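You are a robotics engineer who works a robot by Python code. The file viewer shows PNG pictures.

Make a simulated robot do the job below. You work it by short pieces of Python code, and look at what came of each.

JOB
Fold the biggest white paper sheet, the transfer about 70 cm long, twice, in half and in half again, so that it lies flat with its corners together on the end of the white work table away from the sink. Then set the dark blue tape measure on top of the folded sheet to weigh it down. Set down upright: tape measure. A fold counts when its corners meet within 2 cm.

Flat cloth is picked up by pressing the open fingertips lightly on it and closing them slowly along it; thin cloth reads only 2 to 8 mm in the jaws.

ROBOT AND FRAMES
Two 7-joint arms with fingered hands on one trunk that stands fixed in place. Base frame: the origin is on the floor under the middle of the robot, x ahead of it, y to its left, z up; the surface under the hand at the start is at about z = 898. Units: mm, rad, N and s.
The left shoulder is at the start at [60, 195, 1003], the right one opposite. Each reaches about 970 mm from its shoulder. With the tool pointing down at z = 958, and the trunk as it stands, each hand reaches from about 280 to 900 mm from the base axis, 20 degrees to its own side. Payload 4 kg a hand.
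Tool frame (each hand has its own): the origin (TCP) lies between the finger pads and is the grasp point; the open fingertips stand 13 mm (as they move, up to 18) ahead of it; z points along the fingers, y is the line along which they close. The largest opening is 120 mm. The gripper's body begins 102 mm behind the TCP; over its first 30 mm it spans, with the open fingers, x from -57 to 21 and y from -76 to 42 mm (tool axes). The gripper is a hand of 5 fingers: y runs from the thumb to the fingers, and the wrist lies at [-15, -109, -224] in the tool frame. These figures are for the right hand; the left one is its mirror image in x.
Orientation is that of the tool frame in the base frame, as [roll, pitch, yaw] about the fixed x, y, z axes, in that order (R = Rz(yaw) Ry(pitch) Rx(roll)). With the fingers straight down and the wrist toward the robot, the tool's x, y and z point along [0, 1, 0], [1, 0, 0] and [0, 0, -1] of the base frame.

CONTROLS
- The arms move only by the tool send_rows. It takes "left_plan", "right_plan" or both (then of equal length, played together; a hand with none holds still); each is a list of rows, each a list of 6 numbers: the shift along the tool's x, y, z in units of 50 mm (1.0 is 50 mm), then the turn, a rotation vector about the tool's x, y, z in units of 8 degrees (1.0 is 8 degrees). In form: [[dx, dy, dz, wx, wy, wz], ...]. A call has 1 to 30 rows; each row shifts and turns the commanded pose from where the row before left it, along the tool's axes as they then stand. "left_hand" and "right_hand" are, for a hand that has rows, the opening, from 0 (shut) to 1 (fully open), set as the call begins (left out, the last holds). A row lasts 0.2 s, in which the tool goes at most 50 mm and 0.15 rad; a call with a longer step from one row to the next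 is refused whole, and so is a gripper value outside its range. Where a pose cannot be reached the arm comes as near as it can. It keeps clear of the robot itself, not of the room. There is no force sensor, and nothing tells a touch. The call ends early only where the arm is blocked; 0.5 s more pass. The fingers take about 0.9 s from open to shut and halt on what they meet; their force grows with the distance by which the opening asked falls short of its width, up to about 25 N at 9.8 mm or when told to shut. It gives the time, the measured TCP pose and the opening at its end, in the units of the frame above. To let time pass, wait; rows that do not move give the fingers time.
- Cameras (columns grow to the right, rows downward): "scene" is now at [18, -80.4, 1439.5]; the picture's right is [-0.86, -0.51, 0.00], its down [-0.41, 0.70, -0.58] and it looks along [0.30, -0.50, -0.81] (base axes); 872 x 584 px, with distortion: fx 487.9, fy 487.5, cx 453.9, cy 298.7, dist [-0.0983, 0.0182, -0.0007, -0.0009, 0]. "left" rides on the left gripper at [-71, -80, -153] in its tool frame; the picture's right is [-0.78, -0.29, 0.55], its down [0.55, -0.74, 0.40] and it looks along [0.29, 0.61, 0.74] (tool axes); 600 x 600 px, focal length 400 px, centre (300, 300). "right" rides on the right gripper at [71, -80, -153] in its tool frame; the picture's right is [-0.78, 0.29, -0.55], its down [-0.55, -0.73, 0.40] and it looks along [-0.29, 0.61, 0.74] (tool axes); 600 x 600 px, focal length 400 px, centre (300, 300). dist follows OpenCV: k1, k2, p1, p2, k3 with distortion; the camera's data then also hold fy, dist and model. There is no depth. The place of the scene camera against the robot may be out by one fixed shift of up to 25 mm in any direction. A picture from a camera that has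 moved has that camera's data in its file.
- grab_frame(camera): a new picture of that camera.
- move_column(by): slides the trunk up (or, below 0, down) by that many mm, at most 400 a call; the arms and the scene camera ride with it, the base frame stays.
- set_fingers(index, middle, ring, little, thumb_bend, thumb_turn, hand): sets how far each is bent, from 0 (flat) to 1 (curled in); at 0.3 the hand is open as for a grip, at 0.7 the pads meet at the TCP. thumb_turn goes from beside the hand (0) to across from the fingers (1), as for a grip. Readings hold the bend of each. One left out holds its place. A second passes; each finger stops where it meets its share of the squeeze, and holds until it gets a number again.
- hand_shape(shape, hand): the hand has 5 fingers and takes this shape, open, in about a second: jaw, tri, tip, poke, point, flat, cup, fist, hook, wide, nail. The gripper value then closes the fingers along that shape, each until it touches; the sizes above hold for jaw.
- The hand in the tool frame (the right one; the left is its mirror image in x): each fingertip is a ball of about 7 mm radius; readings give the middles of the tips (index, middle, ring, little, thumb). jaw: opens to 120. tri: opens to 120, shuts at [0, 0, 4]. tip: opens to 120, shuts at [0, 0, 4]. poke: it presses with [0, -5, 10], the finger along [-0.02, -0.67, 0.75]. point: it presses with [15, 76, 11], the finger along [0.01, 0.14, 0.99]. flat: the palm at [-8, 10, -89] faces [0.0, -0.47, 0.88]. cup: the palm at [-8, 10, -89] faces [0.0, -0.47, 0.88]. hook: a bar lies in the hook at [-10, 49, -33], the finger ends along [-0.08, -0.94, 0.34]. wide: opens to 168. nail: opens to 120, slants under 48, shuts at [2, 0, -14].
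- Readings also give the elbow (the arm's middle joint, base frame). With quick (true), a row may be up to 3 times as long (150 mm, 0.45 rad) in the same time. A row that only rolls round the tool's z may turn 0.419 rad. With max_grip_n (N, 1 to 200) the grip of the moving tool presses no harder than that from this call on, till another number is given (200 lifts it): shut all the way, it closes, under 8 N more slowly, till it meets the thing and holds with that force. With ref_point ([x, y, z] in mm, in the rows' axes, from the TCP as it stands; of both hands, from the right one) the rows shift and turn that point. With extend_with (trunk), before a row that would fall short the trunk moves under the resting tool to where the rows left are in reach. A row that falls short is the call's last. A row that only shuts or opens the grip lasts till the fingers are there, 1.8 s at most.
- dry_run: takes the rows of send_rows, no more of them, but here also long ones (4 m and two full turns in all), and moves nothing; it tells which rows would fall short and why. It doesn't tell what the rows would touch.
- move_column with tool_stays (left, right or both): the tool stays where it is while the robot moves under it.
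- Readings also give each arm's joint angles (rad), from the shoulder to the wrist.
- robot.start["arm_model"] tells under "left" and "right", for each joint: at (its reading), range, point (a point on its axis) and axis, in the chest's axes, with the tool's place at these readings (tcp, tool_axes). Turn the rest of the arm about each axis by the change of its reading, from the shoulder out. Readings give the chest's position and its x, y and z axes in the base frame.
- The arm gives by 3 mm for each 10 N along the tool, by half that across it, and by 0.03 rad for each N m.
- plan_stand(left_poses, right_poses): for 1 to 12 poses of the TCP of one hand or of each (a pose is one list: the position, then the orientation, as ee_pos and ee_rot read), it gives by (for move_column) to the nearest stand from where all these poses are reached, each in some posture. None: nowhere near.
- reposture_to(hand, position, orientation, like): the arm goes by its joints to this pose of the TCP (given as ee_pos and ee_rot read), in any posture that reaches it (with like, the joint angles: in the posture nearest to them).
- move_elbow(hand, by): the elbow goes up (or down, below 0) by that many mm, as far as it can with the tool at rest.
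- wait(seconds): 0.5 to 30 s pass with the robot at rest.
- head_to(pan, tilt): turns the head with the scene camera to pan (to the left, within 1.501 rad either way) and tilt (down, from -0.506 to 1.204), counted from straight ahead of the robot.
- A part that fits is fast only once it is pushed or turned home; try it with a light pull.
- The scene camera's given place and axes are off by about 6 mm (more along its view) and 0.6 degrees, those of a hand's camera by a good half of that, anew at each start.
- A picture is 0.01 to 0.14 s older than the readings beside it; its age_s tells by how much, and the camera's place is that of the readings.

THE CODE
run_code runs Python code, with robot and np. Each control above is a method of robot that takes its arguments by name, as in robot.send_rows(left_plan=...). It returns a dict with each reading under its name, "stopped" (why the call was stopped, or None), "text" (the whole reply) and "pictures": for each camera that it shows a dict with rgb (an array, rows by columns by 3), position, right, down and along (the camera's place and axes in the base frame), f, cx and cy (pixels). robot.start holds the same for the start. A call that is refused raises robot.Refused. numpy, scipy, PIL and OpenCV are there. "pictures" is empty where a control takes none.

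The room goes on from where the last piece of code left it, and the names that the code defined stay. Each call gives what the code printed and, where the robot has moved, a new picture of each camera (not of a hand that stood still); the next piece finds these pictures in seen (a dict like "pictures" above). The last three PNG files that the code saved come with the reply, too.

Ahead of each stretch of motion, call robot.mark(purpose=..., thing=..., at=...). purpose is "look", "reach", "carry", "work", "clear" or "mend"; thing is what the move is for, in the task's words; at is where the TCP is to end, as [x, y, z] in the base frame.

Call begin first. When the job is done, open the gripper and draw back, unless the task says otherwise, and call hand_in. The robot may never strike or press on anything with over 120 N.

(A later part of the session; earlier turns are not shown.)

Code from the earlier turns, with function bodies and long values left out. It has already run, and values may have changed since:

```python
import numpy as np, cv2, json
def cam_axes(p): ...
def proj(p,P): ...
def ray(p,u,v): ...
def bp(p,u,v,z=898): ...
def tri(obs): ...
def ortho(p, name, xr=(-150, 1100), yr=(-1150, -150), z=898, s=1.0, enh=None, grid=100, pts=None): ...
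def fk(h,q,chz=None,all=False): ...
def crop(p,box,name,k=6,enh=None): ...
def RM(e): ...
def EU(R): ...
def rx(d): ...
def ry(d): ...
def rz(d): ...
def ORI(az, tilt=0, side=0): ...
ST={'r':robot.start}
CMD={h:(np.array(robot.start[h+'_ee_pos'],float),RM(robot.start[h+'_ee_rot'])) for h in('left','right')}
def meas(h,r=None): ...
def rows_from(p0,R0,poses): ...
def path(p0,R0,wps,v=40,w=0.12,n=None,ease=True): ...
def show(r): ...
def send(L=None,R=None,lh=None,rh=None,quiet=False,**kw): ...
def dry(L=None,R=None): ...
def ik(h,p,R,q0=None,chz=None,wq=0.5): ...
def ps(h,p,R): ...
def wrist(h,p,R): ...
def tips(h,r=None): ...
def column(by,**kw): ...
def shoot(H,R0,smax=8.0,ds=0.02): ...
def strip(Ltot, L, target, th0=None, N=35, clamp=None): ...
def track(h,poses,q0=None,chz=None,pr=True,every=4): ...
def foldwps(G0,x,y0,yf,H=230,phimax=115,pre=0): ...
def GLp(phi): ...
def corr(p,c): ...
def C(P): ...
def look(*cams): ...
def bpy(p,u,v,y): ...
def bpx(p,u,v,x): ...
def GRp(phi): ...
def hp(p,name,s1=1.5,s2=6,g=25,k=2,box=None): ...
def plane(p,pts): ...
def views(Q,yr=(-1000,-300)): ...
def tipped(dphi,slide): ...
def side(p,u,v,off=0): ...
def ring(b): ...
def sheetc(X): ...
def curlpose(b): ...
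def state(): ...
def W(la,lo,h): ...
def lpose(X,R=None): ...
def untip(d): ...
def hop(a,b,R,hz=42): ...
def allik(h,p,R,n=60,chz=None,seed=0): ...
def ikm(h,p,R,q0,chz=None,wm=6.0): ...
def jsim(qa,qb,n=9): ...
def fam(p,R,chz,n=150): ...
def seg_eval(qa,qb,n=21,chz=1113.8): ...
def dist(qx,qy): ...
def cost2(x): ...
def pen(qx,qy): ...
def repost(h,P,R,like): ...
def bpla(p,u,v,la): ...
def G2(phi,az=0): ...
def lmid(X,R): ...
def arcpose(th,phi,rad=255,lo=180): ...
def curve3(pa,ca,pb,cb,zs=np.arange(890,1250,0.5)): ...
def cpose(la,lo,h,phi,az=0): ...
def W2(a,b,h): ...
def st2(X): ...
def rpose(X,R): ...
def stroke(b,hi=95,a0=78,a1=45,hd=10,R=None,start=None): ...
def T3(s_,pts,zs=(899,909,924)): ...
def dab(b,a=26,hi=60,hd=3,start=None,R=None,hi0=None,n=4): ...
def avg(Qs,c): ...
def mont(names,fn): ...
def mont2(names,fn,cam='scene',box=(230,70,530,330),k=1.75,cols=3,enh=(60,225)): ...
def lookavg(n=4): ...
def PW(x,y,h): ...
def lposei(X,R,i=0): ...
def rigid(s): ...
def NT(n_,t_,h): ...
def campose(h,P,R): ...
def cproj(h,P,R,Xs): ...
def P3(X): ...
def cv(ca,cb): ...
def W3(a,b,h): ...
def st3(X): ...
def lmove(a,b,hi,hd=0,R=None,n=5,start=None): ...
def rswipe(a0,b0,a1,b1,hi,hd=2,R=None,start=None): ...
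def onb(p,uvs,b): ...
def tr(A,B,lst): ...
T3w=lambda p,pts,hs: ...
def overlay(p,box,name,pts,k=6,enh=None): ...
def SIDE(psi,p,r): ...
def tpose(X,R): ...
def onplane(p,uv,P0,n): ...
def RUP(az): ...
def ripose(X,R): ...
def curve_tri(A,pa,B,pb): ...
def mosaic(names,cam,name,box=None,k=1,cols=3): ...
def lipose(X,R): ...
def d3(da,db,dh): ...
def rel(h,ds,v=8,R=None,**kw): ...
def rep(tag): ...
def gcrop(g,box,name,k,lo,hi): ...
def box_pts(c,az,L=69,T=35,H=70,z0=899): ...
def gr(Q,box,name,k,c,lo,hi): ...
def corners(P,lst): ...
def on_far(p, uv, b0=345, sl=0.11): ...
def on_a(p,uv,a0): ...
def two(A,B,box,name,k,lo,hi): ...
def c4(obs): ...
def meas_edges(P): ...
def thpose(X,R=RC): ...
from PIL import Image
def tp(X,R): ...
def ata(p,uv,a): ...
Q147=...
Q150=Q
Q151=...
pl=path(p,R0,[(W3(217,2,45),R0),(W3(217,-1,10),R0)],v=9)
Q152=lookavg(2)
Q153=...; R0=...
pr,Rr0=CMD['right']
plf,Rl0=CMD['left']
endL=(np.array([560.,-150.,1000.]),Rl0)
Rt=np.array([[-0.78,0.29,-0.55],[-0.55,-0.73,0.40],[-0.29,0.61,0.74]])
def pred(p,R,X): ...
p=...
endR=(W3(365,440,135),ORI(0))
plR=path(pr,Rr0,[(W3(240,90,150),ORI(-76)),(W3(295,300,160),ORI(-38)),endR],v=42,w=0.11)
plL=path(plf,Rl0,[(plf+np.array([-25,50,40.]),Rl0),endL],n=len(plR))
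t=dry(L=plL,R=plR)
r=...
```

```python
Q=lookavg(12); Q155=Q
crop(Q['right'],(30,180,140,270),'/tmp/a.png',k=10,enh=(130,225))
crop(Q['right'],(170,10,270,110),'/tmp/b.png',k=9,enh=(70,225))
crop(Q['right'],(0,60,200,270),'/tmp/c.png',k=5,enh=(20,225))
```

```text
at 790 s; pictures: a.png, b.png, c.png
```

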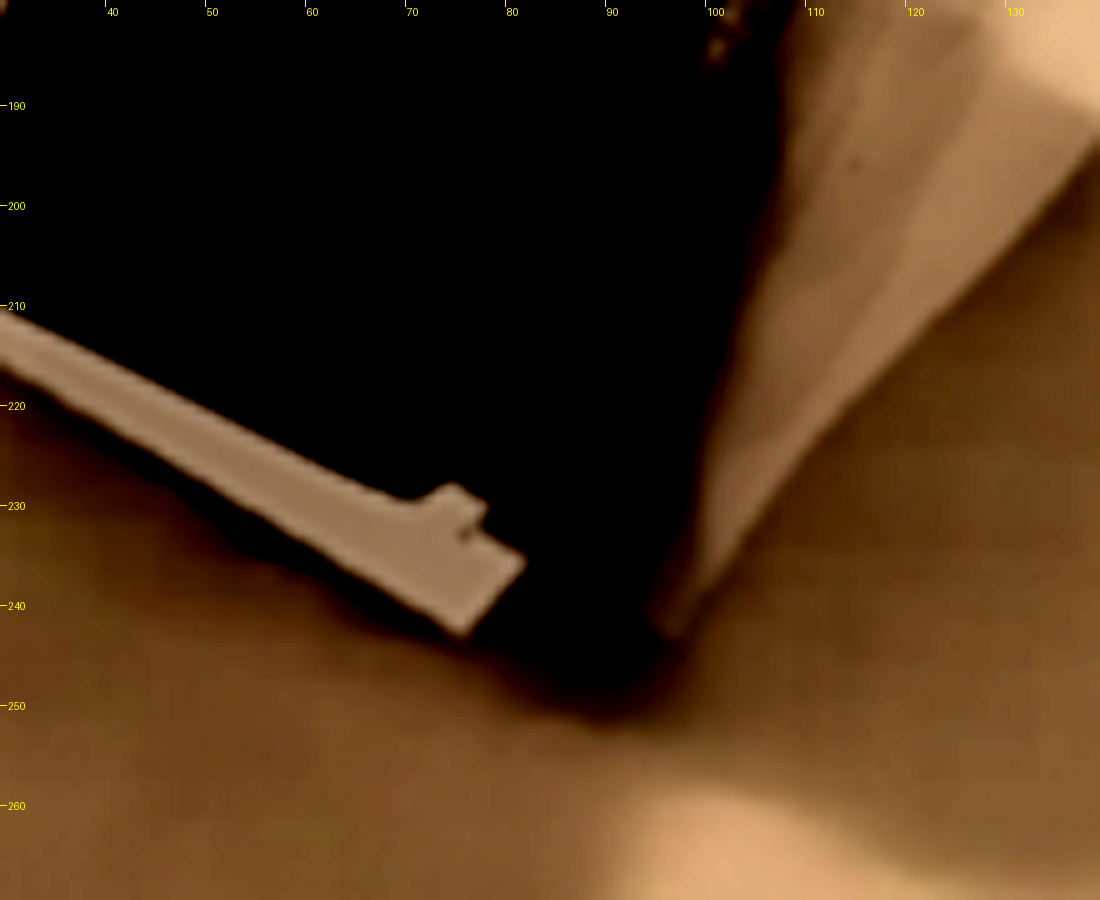

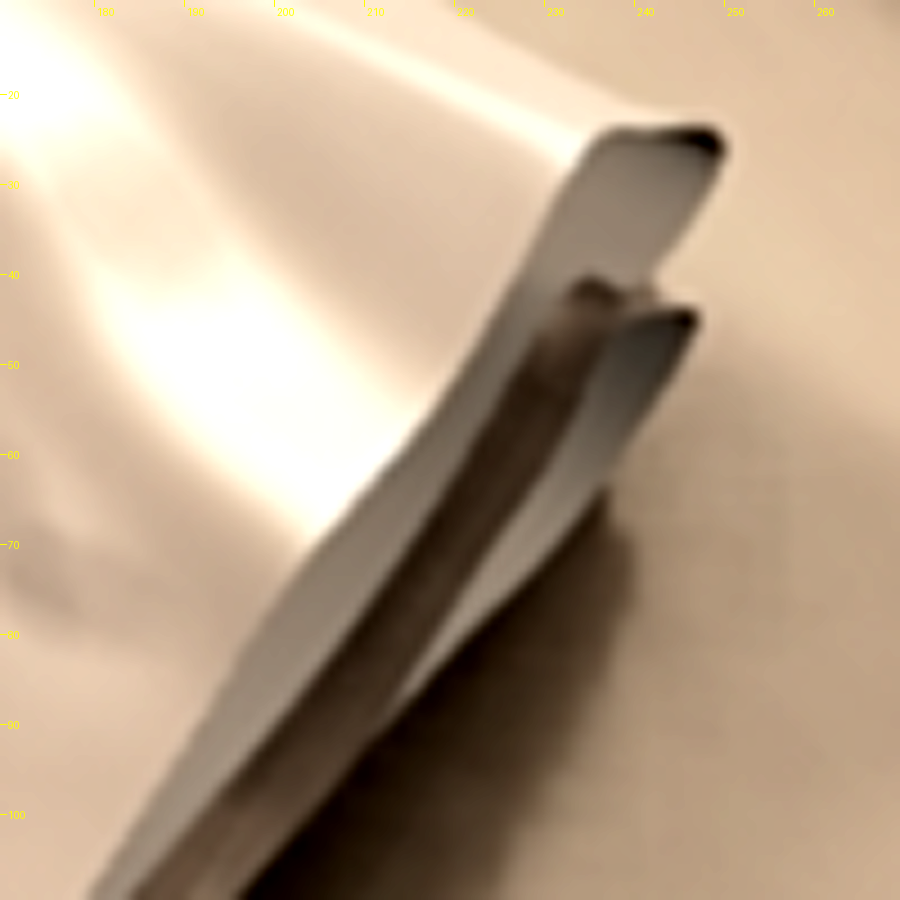

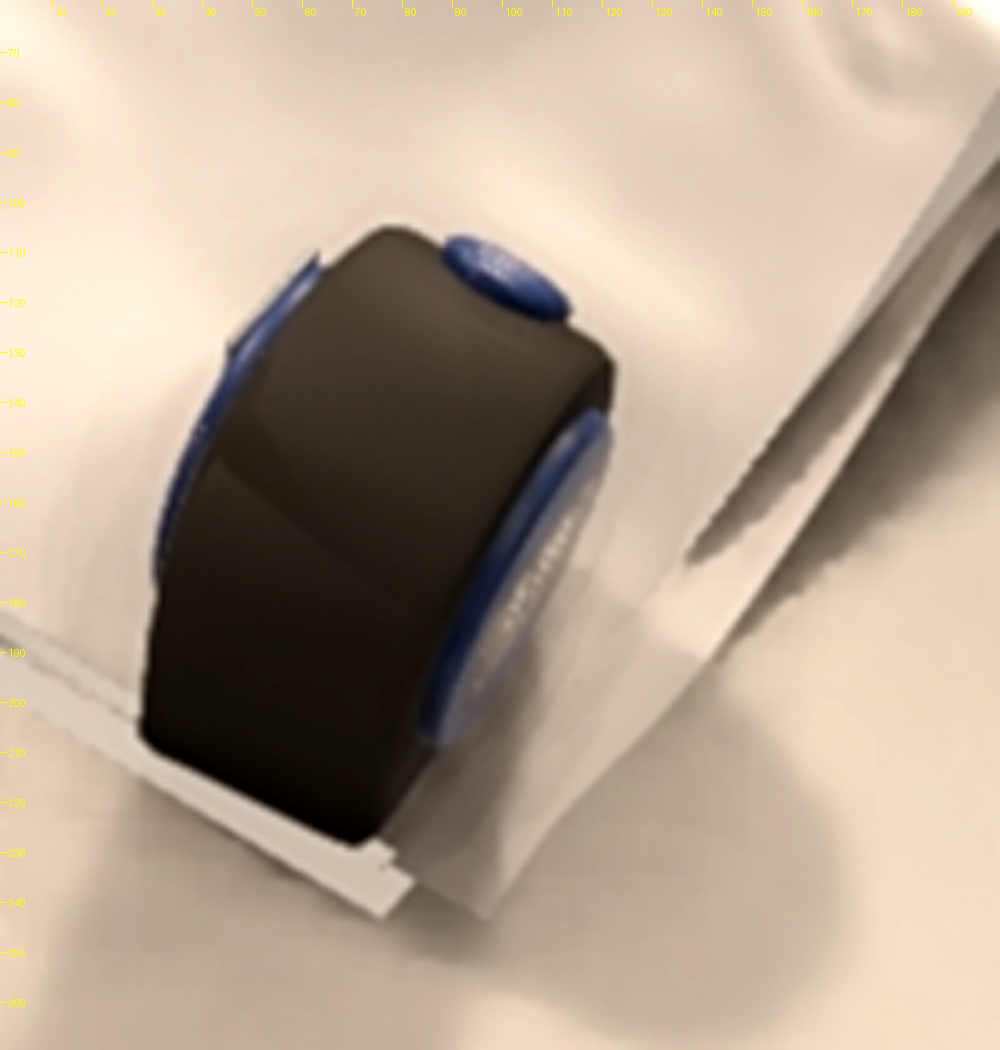

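```python
Rr=Q['right']
X={n:np.array(st3(bp(Rr,*uv,z=899+h))) for n,uv,h in [('B1',(76,243.5),0),('T1',(97,243.5),3),('T2',(76.5,232.5),3),('B2',(78,228),4)]}
print(X); ns=list(X)
print({a+'-'+b:round(float(np.linalg.norm(X[a]-X[b])),1) for i,a in enumerate(ns) for b in ns[i+1:]})
crop(Q153['right'],(200,300,280,380),'/tmp/a.png',k=10,enh=(150,225))
c4({'top':[(Rr,250,26),(Q153['right'],238,321)],'bot':[(Rr,247.5,44.5),(Q153['right'],229,326)]})
tr(Rr,Q['scene'],[('top tip',(250,26),(333,147)),('ridge',(236,24),(356,147.5))])
```

```text
{'B1': array([245.8, 334.8,   0. ]), 'T1': array([258. , 329.2,   3. ]), 'T2': array([242.8, 327.9,   3. ]), 'B2': array([242.2, 324.5,   4. ])}
{'B1-T1': 13.8, 'B1-T2': 8.1, 'B1-B2': 11.6, 'T1-T2': 15.3, 'T1-B2': 16.5, 'T2-B2': 3.6}
top [286.3  -3.   40.6] [[-0.1, -0.0], [0.0, -0.1]]
bot [292.2  -2.   21. ] [[-0.9, -0.1], [0.4, -1.5]]
{'top-bot': (20.5, 6.0)}
top tip [286.2  -1.8  40.7] [[-0.4, 0.2], [-0.1, -0.2]]
ridge [273.3  61.   64.3] [[-0.3, 0.2], [-0.0, -0.2]]
at 790 s; pictures: a.png
```

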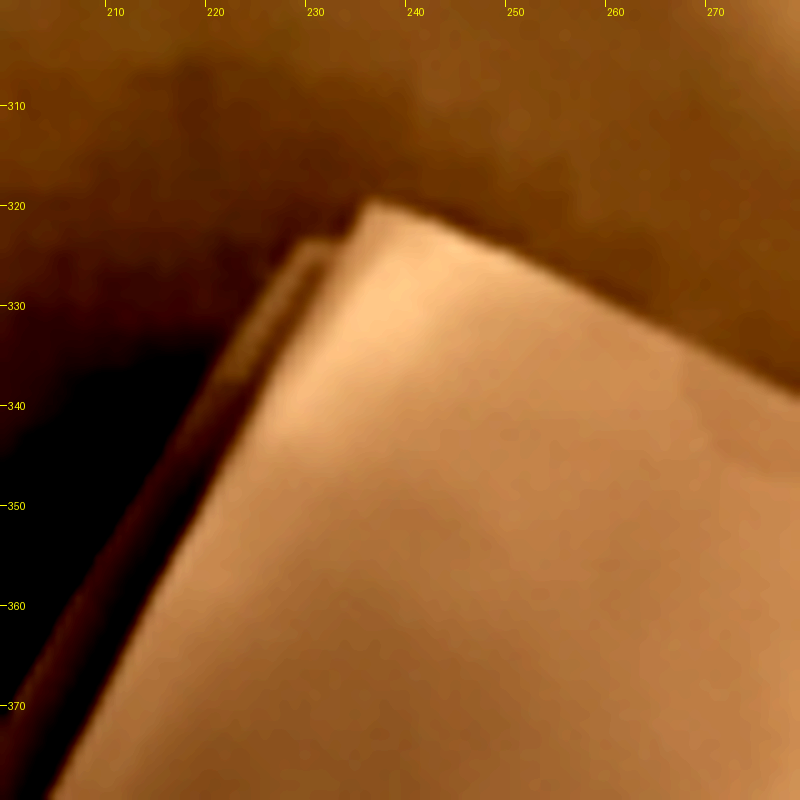

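```python
pr,Rr0=CMD['right']
for tl in (-4,4):
    R=ORI(-62,tl); print(tl,(R@np.array([0,-37,4.]))[2].round(1),(R@np.array([-5,37,5.]))[2].round(1))
tl=-4 if (ORI(-62,-4)@np.array([0,-37,4.]))[2]<(ORI(-62,-4)@np.array([-5,37,5.]))[2] else 4
Rp=ORI(-62,tl); th=np.array([1.0,-37,4.])
def thp(a,b,h): return (W3(a,b,h)-Rp@th,Rp)
pl=path(pr,Rr0,[(W3(350,230,135),ORI(-35,tl/2)),(thp(283,8,95)[0],Rp),thp(282,2,66)],v=42,w=0.11)
pl2=pl+path(*pl[-1],[thp(283,-1,8)],v=20)
t=dry(R=pl2); print(len(pl),t)
if 'every row' in t:
    robot.mark(purpose='reach',thing='white paper sheet',at=pl[-1][0].tolist())
    r=send(R=pl,rh=0.5); rep('')
    Q156=lookavg(6)
```

```text
-4 -1.4 -7.6
4 -6.6 -2.4
14 every row is in reach
right fingertips at the last pose, as now bent (base frame): [[694.0, -747.0, 915.0], [679.0, -755.0, 914.0], [665.0, -764.0, 919.0], [651.0, -770.0, 936.0], [626.0, -632.0, 909.0]]
left [ 560.  -144.3 1002.9] [ 2.768 -0.028  0.104] w 0.0 err [0.  5.7 2.9] 0.4 q [ 0.31  0.91  1.01  1.84 -0.44  0.35 -0.8 ] elb [ 346.  319. 1294.]
right [ 655.4 -690.2  972.8] [ 3.07e+00 -1.00e-03  4.94e-01] w 59.4 err [ 2.1 -1.3  1.2] 0.3 q [ 0.11  0.95 -0.86  1.04 -0.03  0.5   0.64] elb [ 356. -317. 1279.]
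clock 795.4 chest [3.0, -1.3, 1124.4] stopped None
 [0.0, 0.0, 0.0, 0.0, 0.34, 0.0] [0.5, 0.5, 0.5, 0.5, 0.5, 1.0]
[[-137.4, 9.5, 170.3], [-123.2, -12.1, 168.3], [-132.8, -36.4, 171.5], [-158.8, -59.5, 176.6], [-187.7, 40.9, 179.3]]
[[352.5, -27.8, 71.5], [356.7, -11.9, 71.2], [363.9, 5.2, 76.8], [370.4, 19.3, 91.4], [283.0, 1.9, 67.8]]
at 795 s; pictures: scene, right
```

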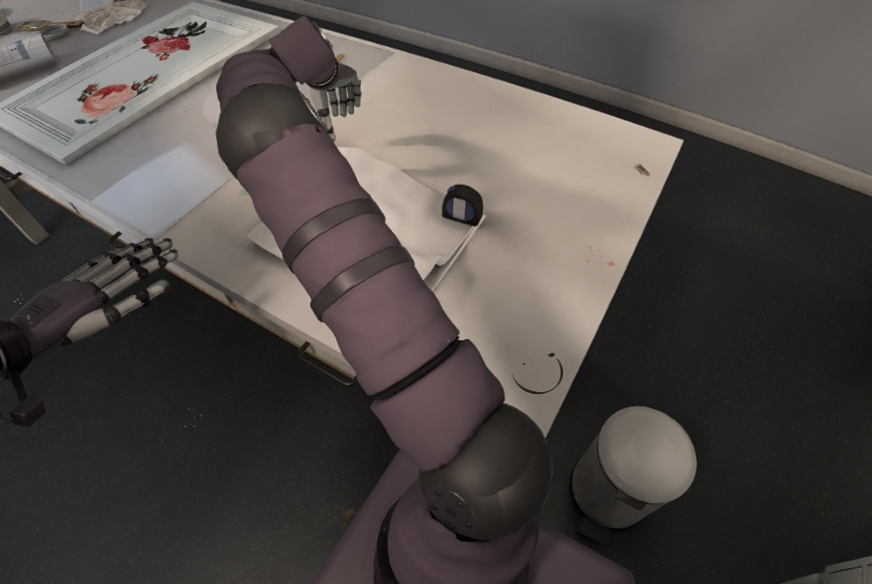

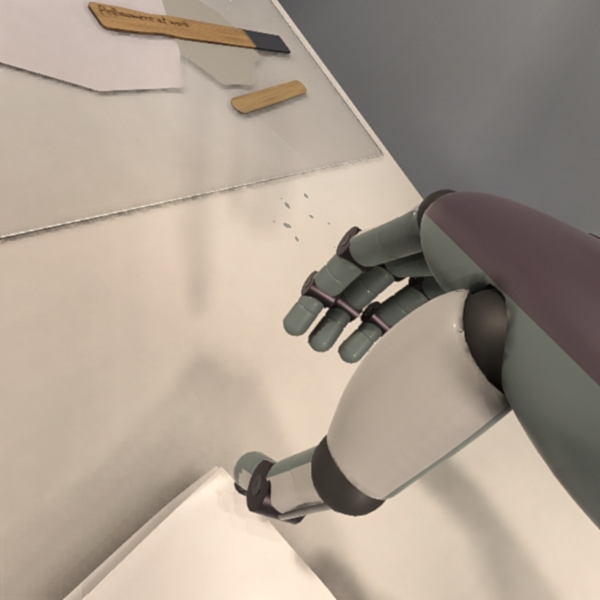

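```python
Rr=Q156['right']
overlay(Rr,(170,430,300,540),'/tmp/a.png',[('top',W3(286.3,-3,40.6)),('bot',W3(292,-2,21)),('th',W3(283,1.9,67.8)),('p',W3(282,1,42))],k=8,enh=(60,235))
```

```text
at 795 s; pictures: a.png
```

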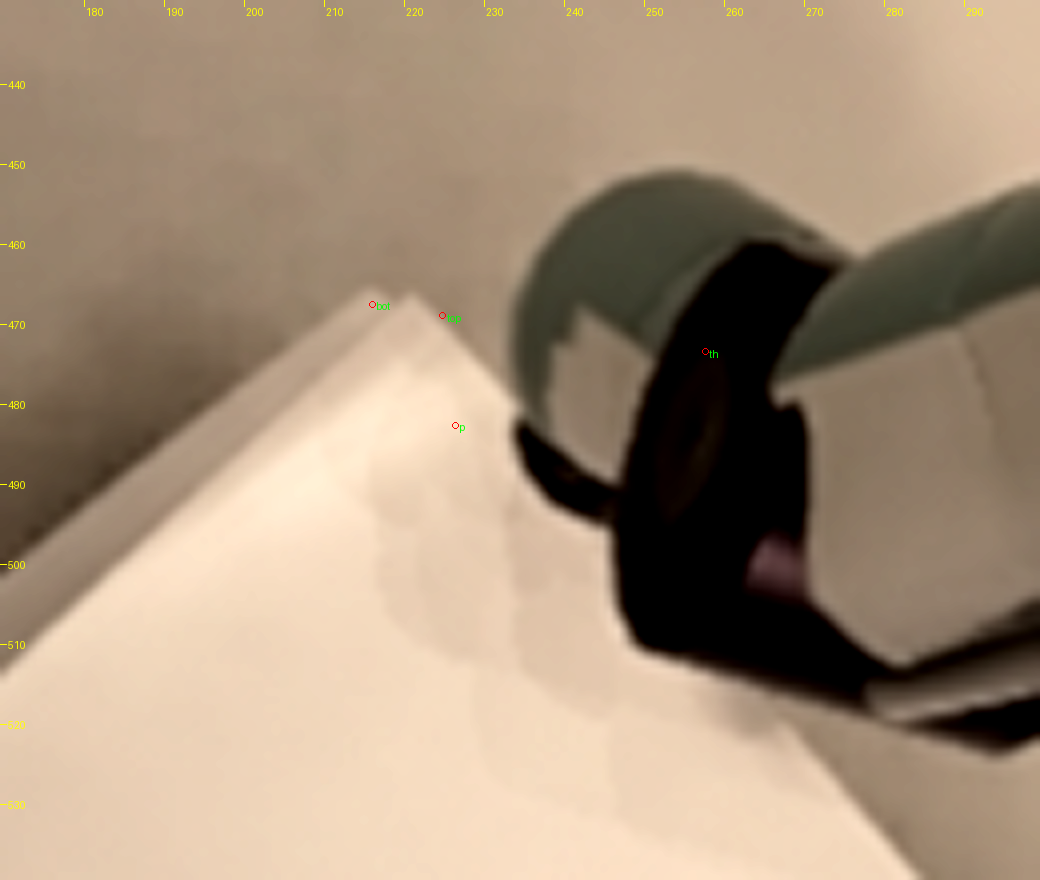

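```python
robot.mark(purpose='work',thing='white paper sheet',at=(CMD['right'][0]+d3(-1.5,-3,-59)).tolist())
pl=rel('right',[(-4,-1,-17),(-3,-2,-38),(-2,-3,-59.5)],v=8)
r=send(R=pl+[pl[-1]]*4); rep('')
Q157=lookavg(2)
if not r['stopped']:
    robot.mark(purpose='clear',thing='white paper sheet',at=(CMD['right'][0]+d3(0,2,62)).tolist())
    r=send(R=rel('right',[(-1,1,30),(1.5,3,59.5)],v=12)); rep('')
    Q158=lookavg(6)
    a=Q157['right']['rgb'][420:540,150:310]; b=Q158['right']['rgb'][420:540,150:310]; c=Q156['right']['rgb'][420:540,150:310]
    im=cv2.resize(np.hstack([c,a,b]).astype(np.float32),None,fx=4,fy=4,interpolation=cv2.INTER_CUBIC)
    Image.fromarray(np.clip((im-60)*255/175,0,255).astype(np.uint8)).save('/tmp/a.png')
```

```text
left [ 560.  -144.2 1002.9] [ 2.768 -0.028  0.104] w 0.0 err [0.  5.8 2.9] 0.4 q [ 0.31  0.91  1.01  1.83 -0.44  0.36 -0.8 ] elb [ 346.  319. 1294.]
right [ 656.1 -686.9  914. ] [3.072e+00 1.000e-03 4.940e-01] w 59.3 err [ 0.2 -0.5  1.9] 0.3 q [ 0.14  1.04 -0.85  1.06 -0.01  0.41  0.68] elb [ 370. -315. 1250.]
clock 798.1 chest [2.8, -1.1, 1124.4] stopped None
 [0.0, 0.0, 0.0, 0.0, 0.34, 0.0] [0.5, 0.5, 0.5, 0.5, 0.5, 1.0]
[[-137.5, 9.5, 170.3], [-123.3, -12.2, 168.3], [-132.9, -36.4, 171.5], [-158.9, -59.6, 176.6], [-187.8, 40.9, 179.3]]
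[[349.3, -29.0, 12.6], [353.5, -13.1, 12.3], [360.8, 4.0, 18.0], [367.3, 18.0, 32.7], [279.9, 0.6, 9.1]]
left [ 560.1 -144.3 1002.9] [ 2.768 -0.028  0.104] w 0.0 err [0.1 5.7 2.9] 0.4 q [ 0.31  0.91  1.01  1.84 -0.44  0.36 -0.8 ] elb [ 346.  319. 1294.]
right [ 655.2 -690.2  971.4] [ 3.068e+00 -3.000e-03  4.950e-01] w 59.6 err [ 2.  -1.8 -0.2] 0.5 q [ 0.11  0.95 -0.85  1.04 -0.03  0.5   0.64] elb [ 357. -314. 1279.]
clock 799.8 chest [3.0, -1.2, 1124.4] stopped None
 [0.0, 0.0, 0.0, 0.0, 0.34, 0.0] [0.5, 0.5, 0.5, 0.5, 0.5, 1.0]
[[-137.4, 9.4, 170.3], [-123.2, -12.2, 168.3], [-132.8, -36.5, 171.5], [-158.8, -59.6, 176.6], [-187.6, 40.8, 179.3]]
[[352.4, -27.6, 70.2], [356.6, -11.7, 69.8], [363.9, 5.4, 75.4], [370.4, 19.5, 90.0], [283.0, 2.1, 66.3]]
at 800 s; pictures: scene, a.png
```

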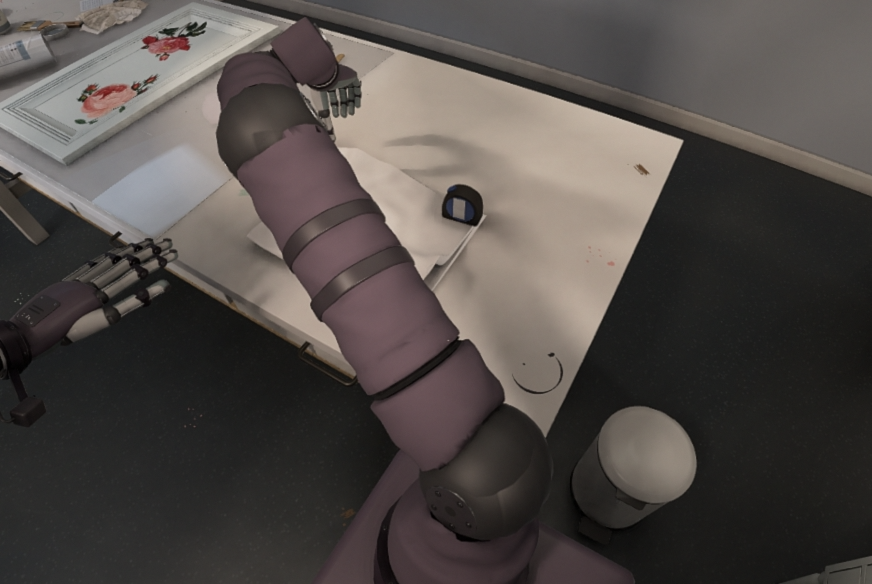

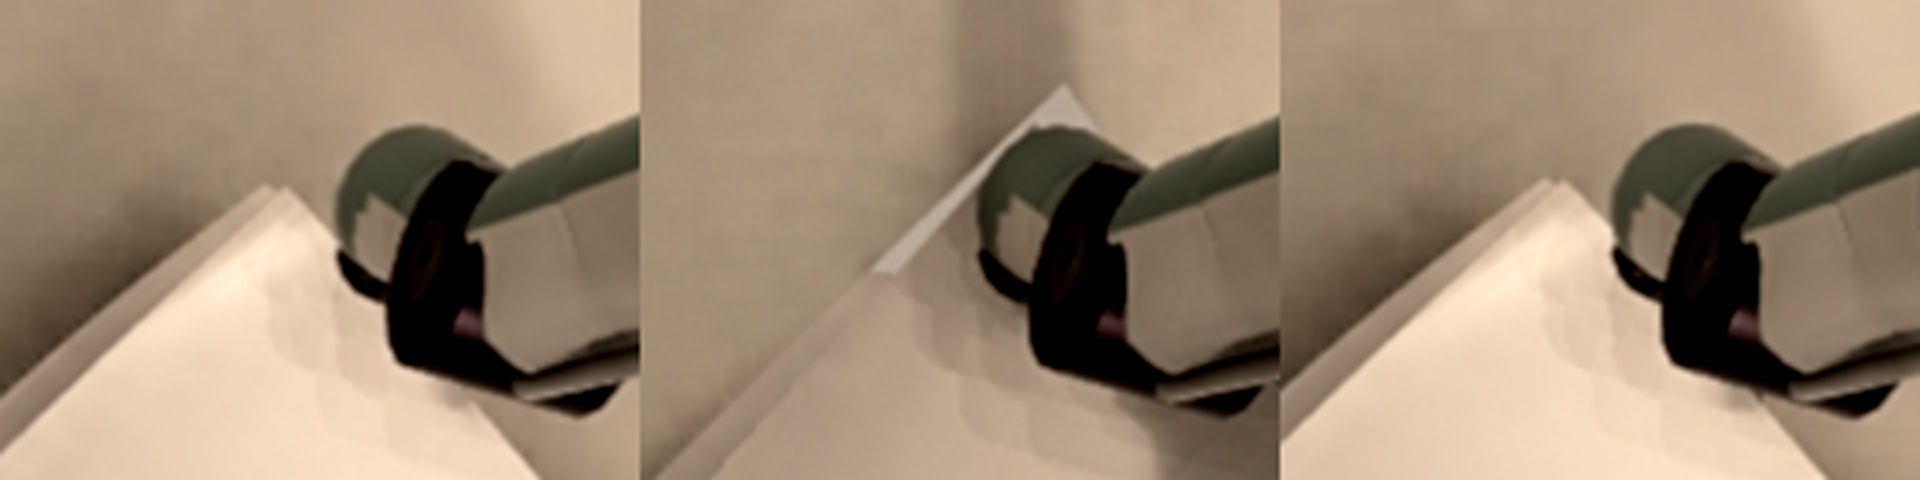

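```python
Q=lookavg(12); Q158=Q
two(Q156['right'],Q158['right'],(200,452,240,492),'/tmp/a.png',20,140,230)
two(Q156['left'],Q158['left'],(285,130,345,210),'/tmp/b.png',12,150,225)
two(Q156['scene'],Q158['scene'],(320,130,380,175),'/tmp/c.png',12,130,220)
for nm,q in (('before',Q156),('after',Q158)):
    print(nm,[np.round(np.array(proj(q['right'],W3(286.3,-3,h))).ravel()[:2],1).tolist() for h in (40.6,35.6)],np.round(np.array(proj(q['right'],W3(292,-2,21))).ravel()[:2],1))
```

```text
before [[224.9, 469.0], [220.1, 470.7]] [216.1 467.5]
after [[221.8, 471.5], [217.1, 473.2]] [213.2 469.9]
at 800 s; pictures: a.png, b.png, c.png
```

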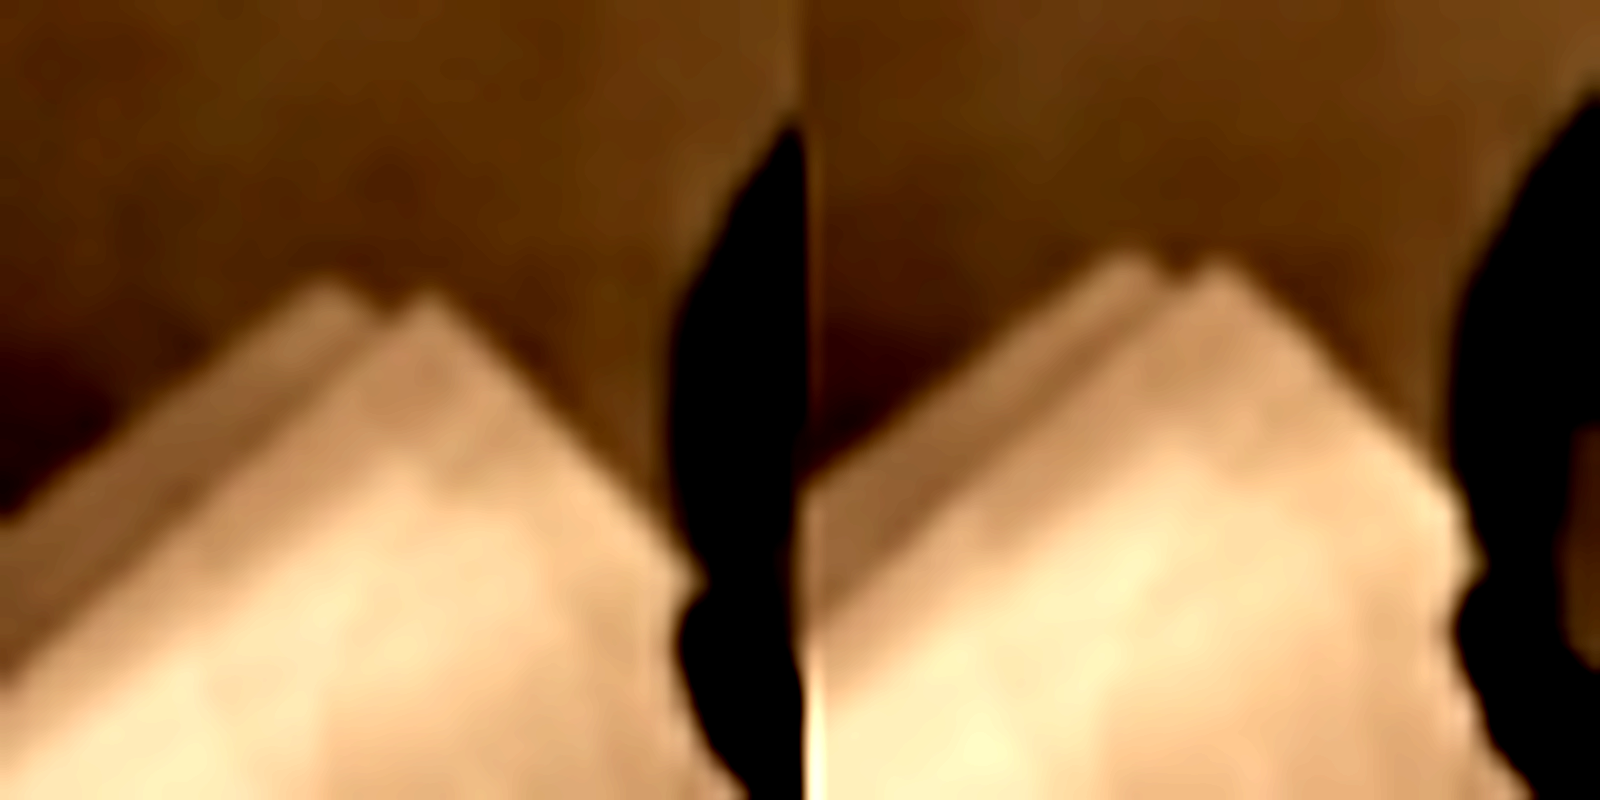

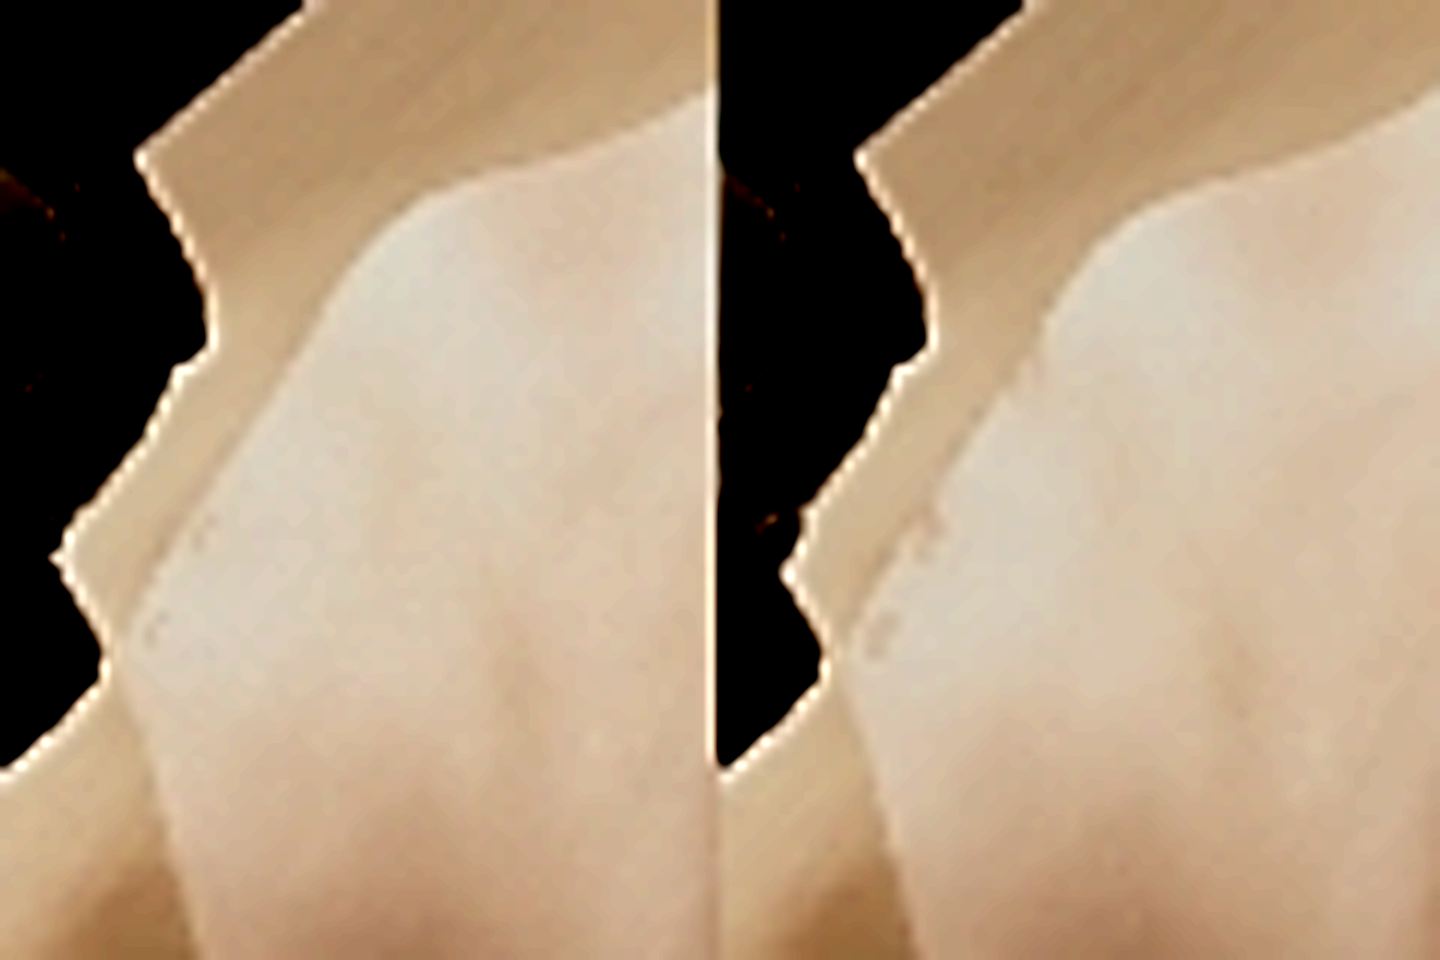

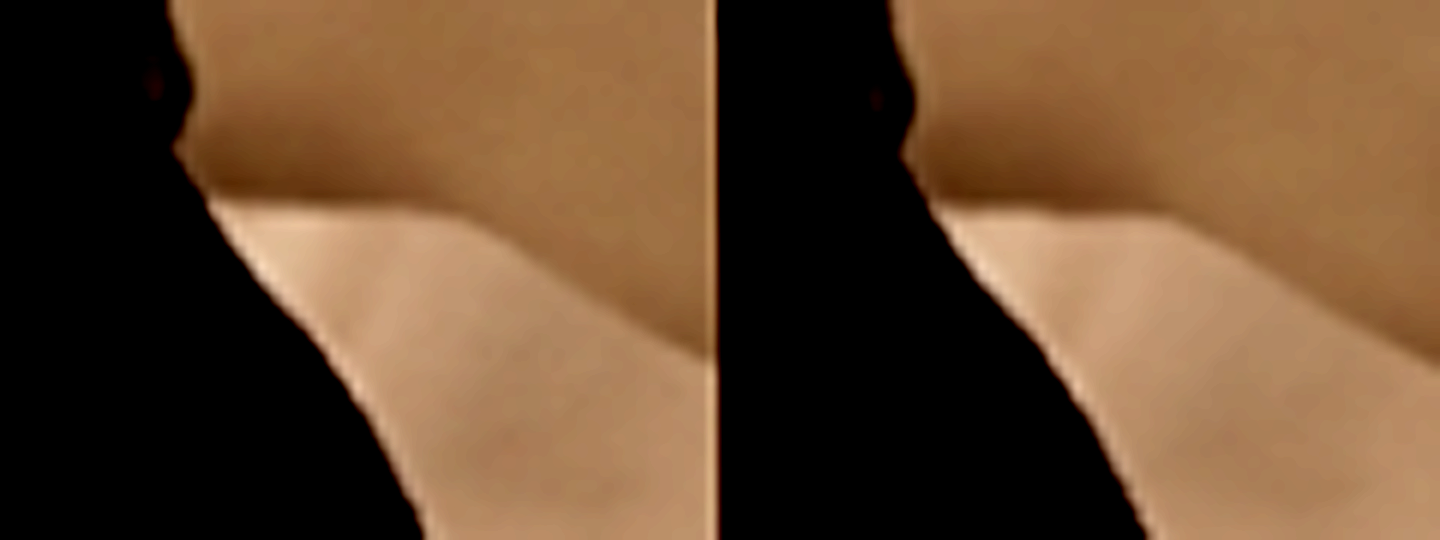

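```python
def J(p,X):
    f=lambda Y: np.array(proj(p,Y)).ravel()[:2]
    return np.array([(f(X+d3(*e)*0.5)-f(X-d3(*e)*0.5)) for e in np.eye(3)]).T
Xm=W3(289,-2.5,31)
views=[(Q153['right'],np.array([236.3-229.5,319.3-323.3])),(Q155['right'],np.array([249.8-247.3,26-45.])),(Q156['right'],np.array([221.0-215.7,465.9-465.3]))]
A=np.vstack([J(p,Xm) for p,_ in views]); b=np.concatenate([d for _,d in views])
print(A.round(2))
s=np.linalg.lstsq(A,b,rcond=None)[0]; print(s.round(1),np.linalg.norm(s).round(1),(A@s-b).round(2))
d=np.array([220.5-216.0,464.4-464.0])-np.array([221.0-215.7,465.9-465.3])
print('dh only',np.linalg.lstsq(J(Q158['right'],Xm)[:,2:],d,rcond=None)[0])
crop(Q155['right'],(228,14,258,54),'/tmp/a.png',k=24,enh=(60,225))
```

```text
[[ 0.41  1.31  0.63]
 [-1.25  0.63 -0.53]
 [ 0.74 -0.19  0.38]
 [ 0.57  0.39 -0.75]
 [ 1.31  1.43  0.9 ]
 [-1.68  1.5  -0.34]]
[-6.4 -2.4 19.3] 20.5 [-0.39  0.3   0.58 -0.03  0.21  0.09]
dh only [-0.71033877]
at 800 s; pictures: a.png
```

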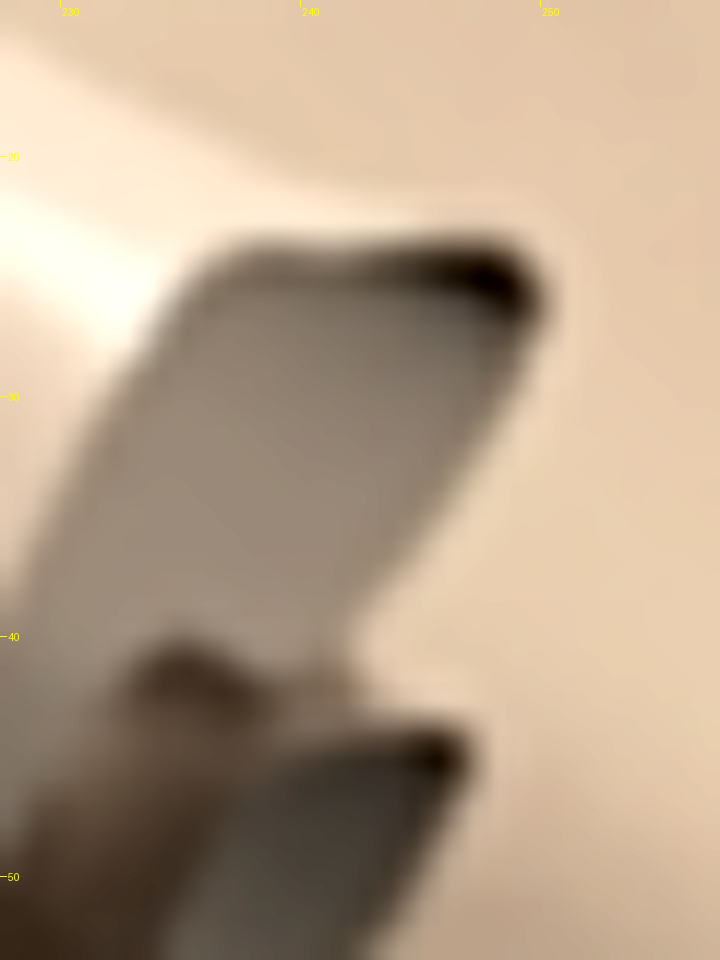

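```python
ims=[]
for q,c in ((Q147,(238,350)),(Q150,(230,352)),(Q151,(270,290)),(Q153,(234,322))):
    im=q['right']['rgb'][c[1]-18:c[1]+22,c[0]-22:c[0]+22].astype(np.float32)
    lo,hi=np.percentile(im,3),np.percentile(im,99.5)
    ims.append(np.clip((cv2.resize(im,None,fx=11,fy=11,interpolation=cv2.INTER_CUBIC)-lo)*255/(hi-lo),0,255).astype(np.uint8))
Image.fromarray(np.hstack(ims)).save('/tmp/a.png')
print(J(Q150['right'],Xm).round(2),J(Q151['right'],Xm).round(2),J(Q153['right'],Xm).round(2),sep='\n')
for nm,q in (('150',Q150),('151',Q151),('153',Q153)): print(nm,J(q['right'],Xm)@np.array([-6.4,-2.4,19.3]))
```

```text
[[ 0.8   1.19  0.63]
 [-1.14  0.95 -0.46]]
[[ 0.36  1.37  0.79]
 [-1.28  0.73 -0.67]]
[[ 0.41  1.31  0.63]
 [-1.25  0.63 -0.53]]
150 [ 4.27560975 -3.84168501]
151 [ 9.60409875 -6.46097598]
153 [ 6.47178927 -3.72875953]
at 800 s; pictures: a.png
```

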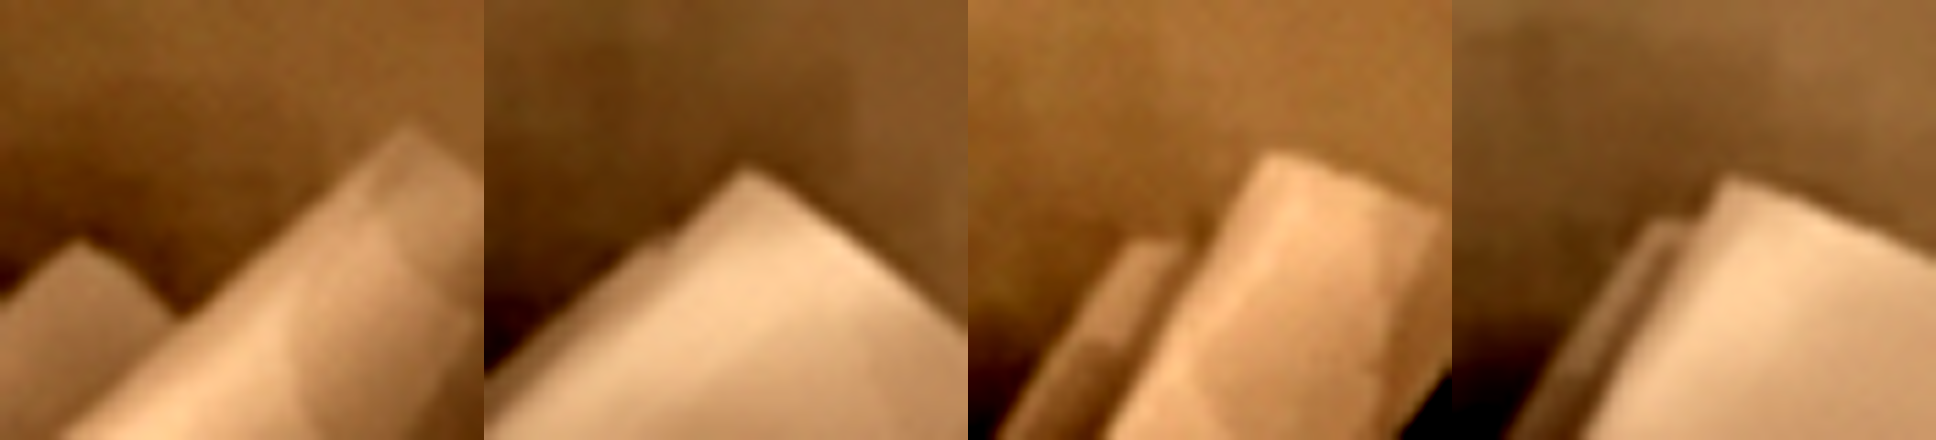

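```python
pr,Rr0=CMD['right']
Rp=ORI(-90,0.5); ix=np.array([5.,31,5])
def ixp(a,b,h): return (W3(a,b,h)-Rp@ix,Rp)
pl=path(pr,Rr0,[((pr+ixp(277,3,78)[0])/2+np.array([0,0,10.]),ORI(-76,2)),ixp(277,3,74),ixp(277,2,60)],v=20,w=0.09)
pl2=pl+path(*pl[-1],[ixp(280,-1,4)],v=20)
t=dry(R=pl2); print(len(pl),t)
if 'every row' in t:
    robot.mark(purpose='work',thing='white paper sheet',at=ixp(280,-1,4)[0].tolist())
    r=send(R=pl,rh=0.42); rep('')
    Q159=lookavg(6)
```

```text
8 every row is in reach
right fingertips at the last pose, as now bent (base frame): [[642.0, -661.0, 904.0], [625.0, -661.0, 904.0], [608.0, -662.0, 909.0], [593.0, -665.0, 924.0], [636.0, -586.0, 904.0]]
left [ 560.1 -144.1 1002.9] [ 2.768 -0.028  0.104] w 0.0 err [0.1 5.9 2.9] 0.4 q [ 0.31  0.91  1.01  1.84 -0.44  0.35 -0.8 ] elb [ 346.  319. 1294.]
right [ 632.4 -620.9  966. ] [ 3.135e+00  0.000e+00 -2.000e-03] w 50.4 err [ 1.3 -0.8  2.3] 0.2 q [-0.11  1.08 -1.1   1.12  0.01  0.79  1.19] elb [ 383. -247. 1265.]
clock 801.9 chest [3.1, -1.0, 1124.4] stopped None
 [0.0, 0.0, 0.0, 0.0, 0.34, 0.0] [0.53, 0.53, 0.53, 0.53, 0.53, 1.0]
[[-137.6, 9.3, 170.3], [-123.4, -12.3, 168.3], [-133.0, -36.5, 171.5], [-159.0, -59.7, 176.6], [-187.8, 40.7, 179.3]]
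[[279.7, 0.4, 61.9], [276.7, 16.3, 62.5], [274.3, 34.4, 66.7], [274.4, 49.1, 82.1], [213.4, -5.1, 62.7]]
at 802 s; pictures: scene, right
```

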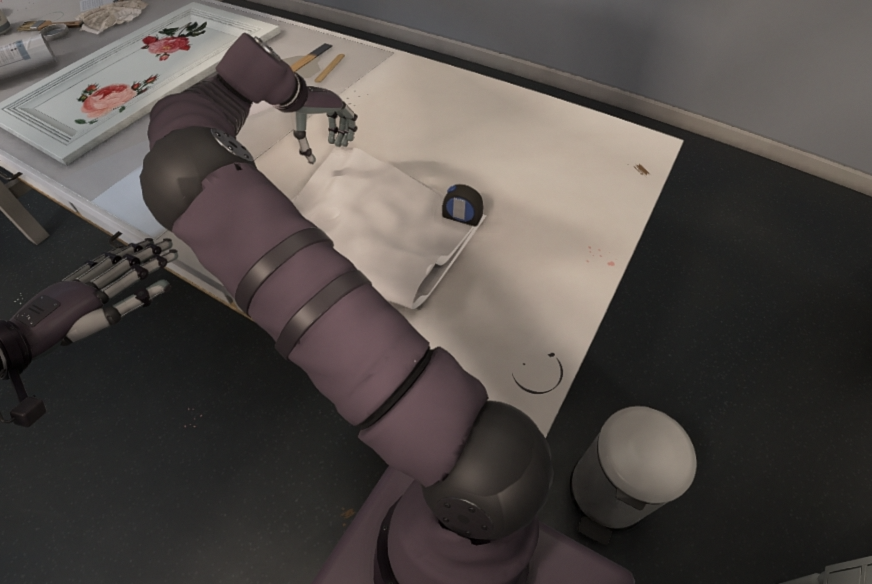

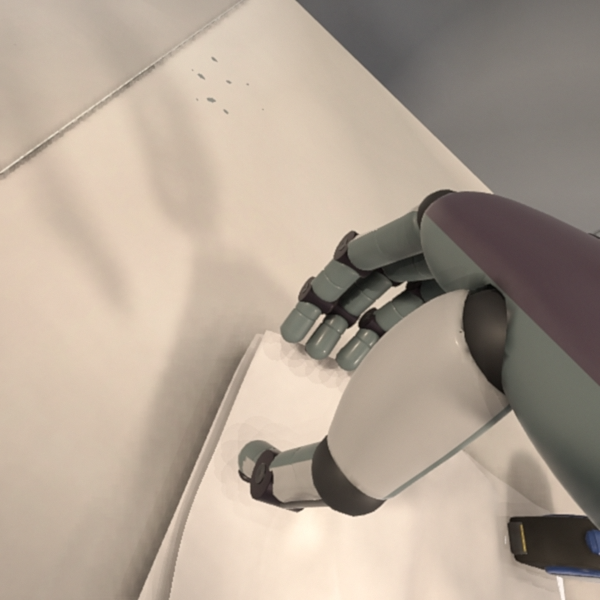

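```python
pl=rel('right',[(-1,0,-15),(0,-1.5,-38),(1.5,-3,-57)],v=8)
r=send(R=pl); rep('')
if not r['stopped']:
    Q160=look()
    r=robot.wait(seconds=5); ST['r']=r
    robot.mark(purpose='clear',thing='white paper sheet',at=(CMD['right'][0]+d3(-1.5,3,57)).tolist())
    r=send(R=rel('right',[(-1,1,28),(-1.5,3,57)],v=12)); rep('')
    Q161=lookavg(8)
    two(Q159['right'],Q161['right'],(240,315,280,355),'/tmp/a.png',20,150,235)
    two(Q159['left'],Q161['left'],(285,130,345,210),'/tmp/b.png',10,150,225)
    Image.fromarray(Q160['right']['rgb'].astype(np.uint8)).save('/tmp/c.png')
    print(J(Q161['right'],Xm).round(2))
```

```text
left [ 559.8 -143.9 1003.2] [ 2.767 -0.028  0.104] w 0.0 err [-0.2  6.1  3.2] 0.3 q [ 0.31  0.91  1.01  1.84 -0.44  0.35 -0.8 ] elb [ 346.  319. 1294.]
right [ 635.9 -622.8  913.3] [3.134 0.    0.   ] w 50.6 err [ 1.6 -1.7  6.6] 0.1 q [-0.07  1.16 -1.08  1.12  0.03  0.72  1.23] elb [ 392. -248. 1236.]
clock 803.9 chest [2.5, 0.4, 1123.9] stopped None
 [0.0, 0.0, 0.0, 0.0, 0.34, 0.0] [0.53, 0.53, 0.53, 0.53, 0.53, 1.0]
[[-137.9, 9.6, 170.7], [-123.7, -12.0, 168.7], [-133.3, -36.3, 171.9], [-159.3, -59.4, 176.9], [-188.2, 41.0, 179.6]]
[[282.2, -2.7, 9.2], [279.2, 13.1, 9.8], [276.9, 31.3, 14.1], [276.9, 45.9, 29.5], [215.9, -9.2, 10.4]]
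left [ 560.1 -144.1 1003. ] [ 2.768 -0.028  0.104] w 0.0 err [0.1 5.9 3. ] 0.4 q [ 0.31  0.91  1.01  1.84 -0.44  0.36 -0.8 ] elb [ 346.  319. 1294.]
right [ 631.5 -619.1  965.9] [3.135e+00 2.000e-03 0.000e+00] w 52.9 err [0.4 1.  2.2] 0.2 q [-0.11  1.08 -1.1   1.12  0.    0.79  1.19] elb [ 380. -248. 1268.]
clock 810.8 chest [2.8, 0.2, 1123.8] stopped None
 [0.0, 0.0, 0.0, 0.0, 0.34, 0.0] [0.53, 0.53, 0.53, 0.53, 0.52, 1.0]
[[-137.6, 9.3, 170.4], [-123.4, -12.3, 168.4], [-133.0, -36.5, 171.6], [-159.0, -59.7, 176.7], [-187.8, 40.7, 179.4]]
[[277.8, 1.0, 61.8], [276.0, 17.1, 62.9], [272.5, 34.9, 66.7], [272.5, 49.5, 82.1], [211.8, -4.6, 63.5]]
[[ 0.34  1.5   0.85]
 [-1.5   0.67 -0.61]]
at 811 s; pictures: scene, a.png, b.png, c.png
```

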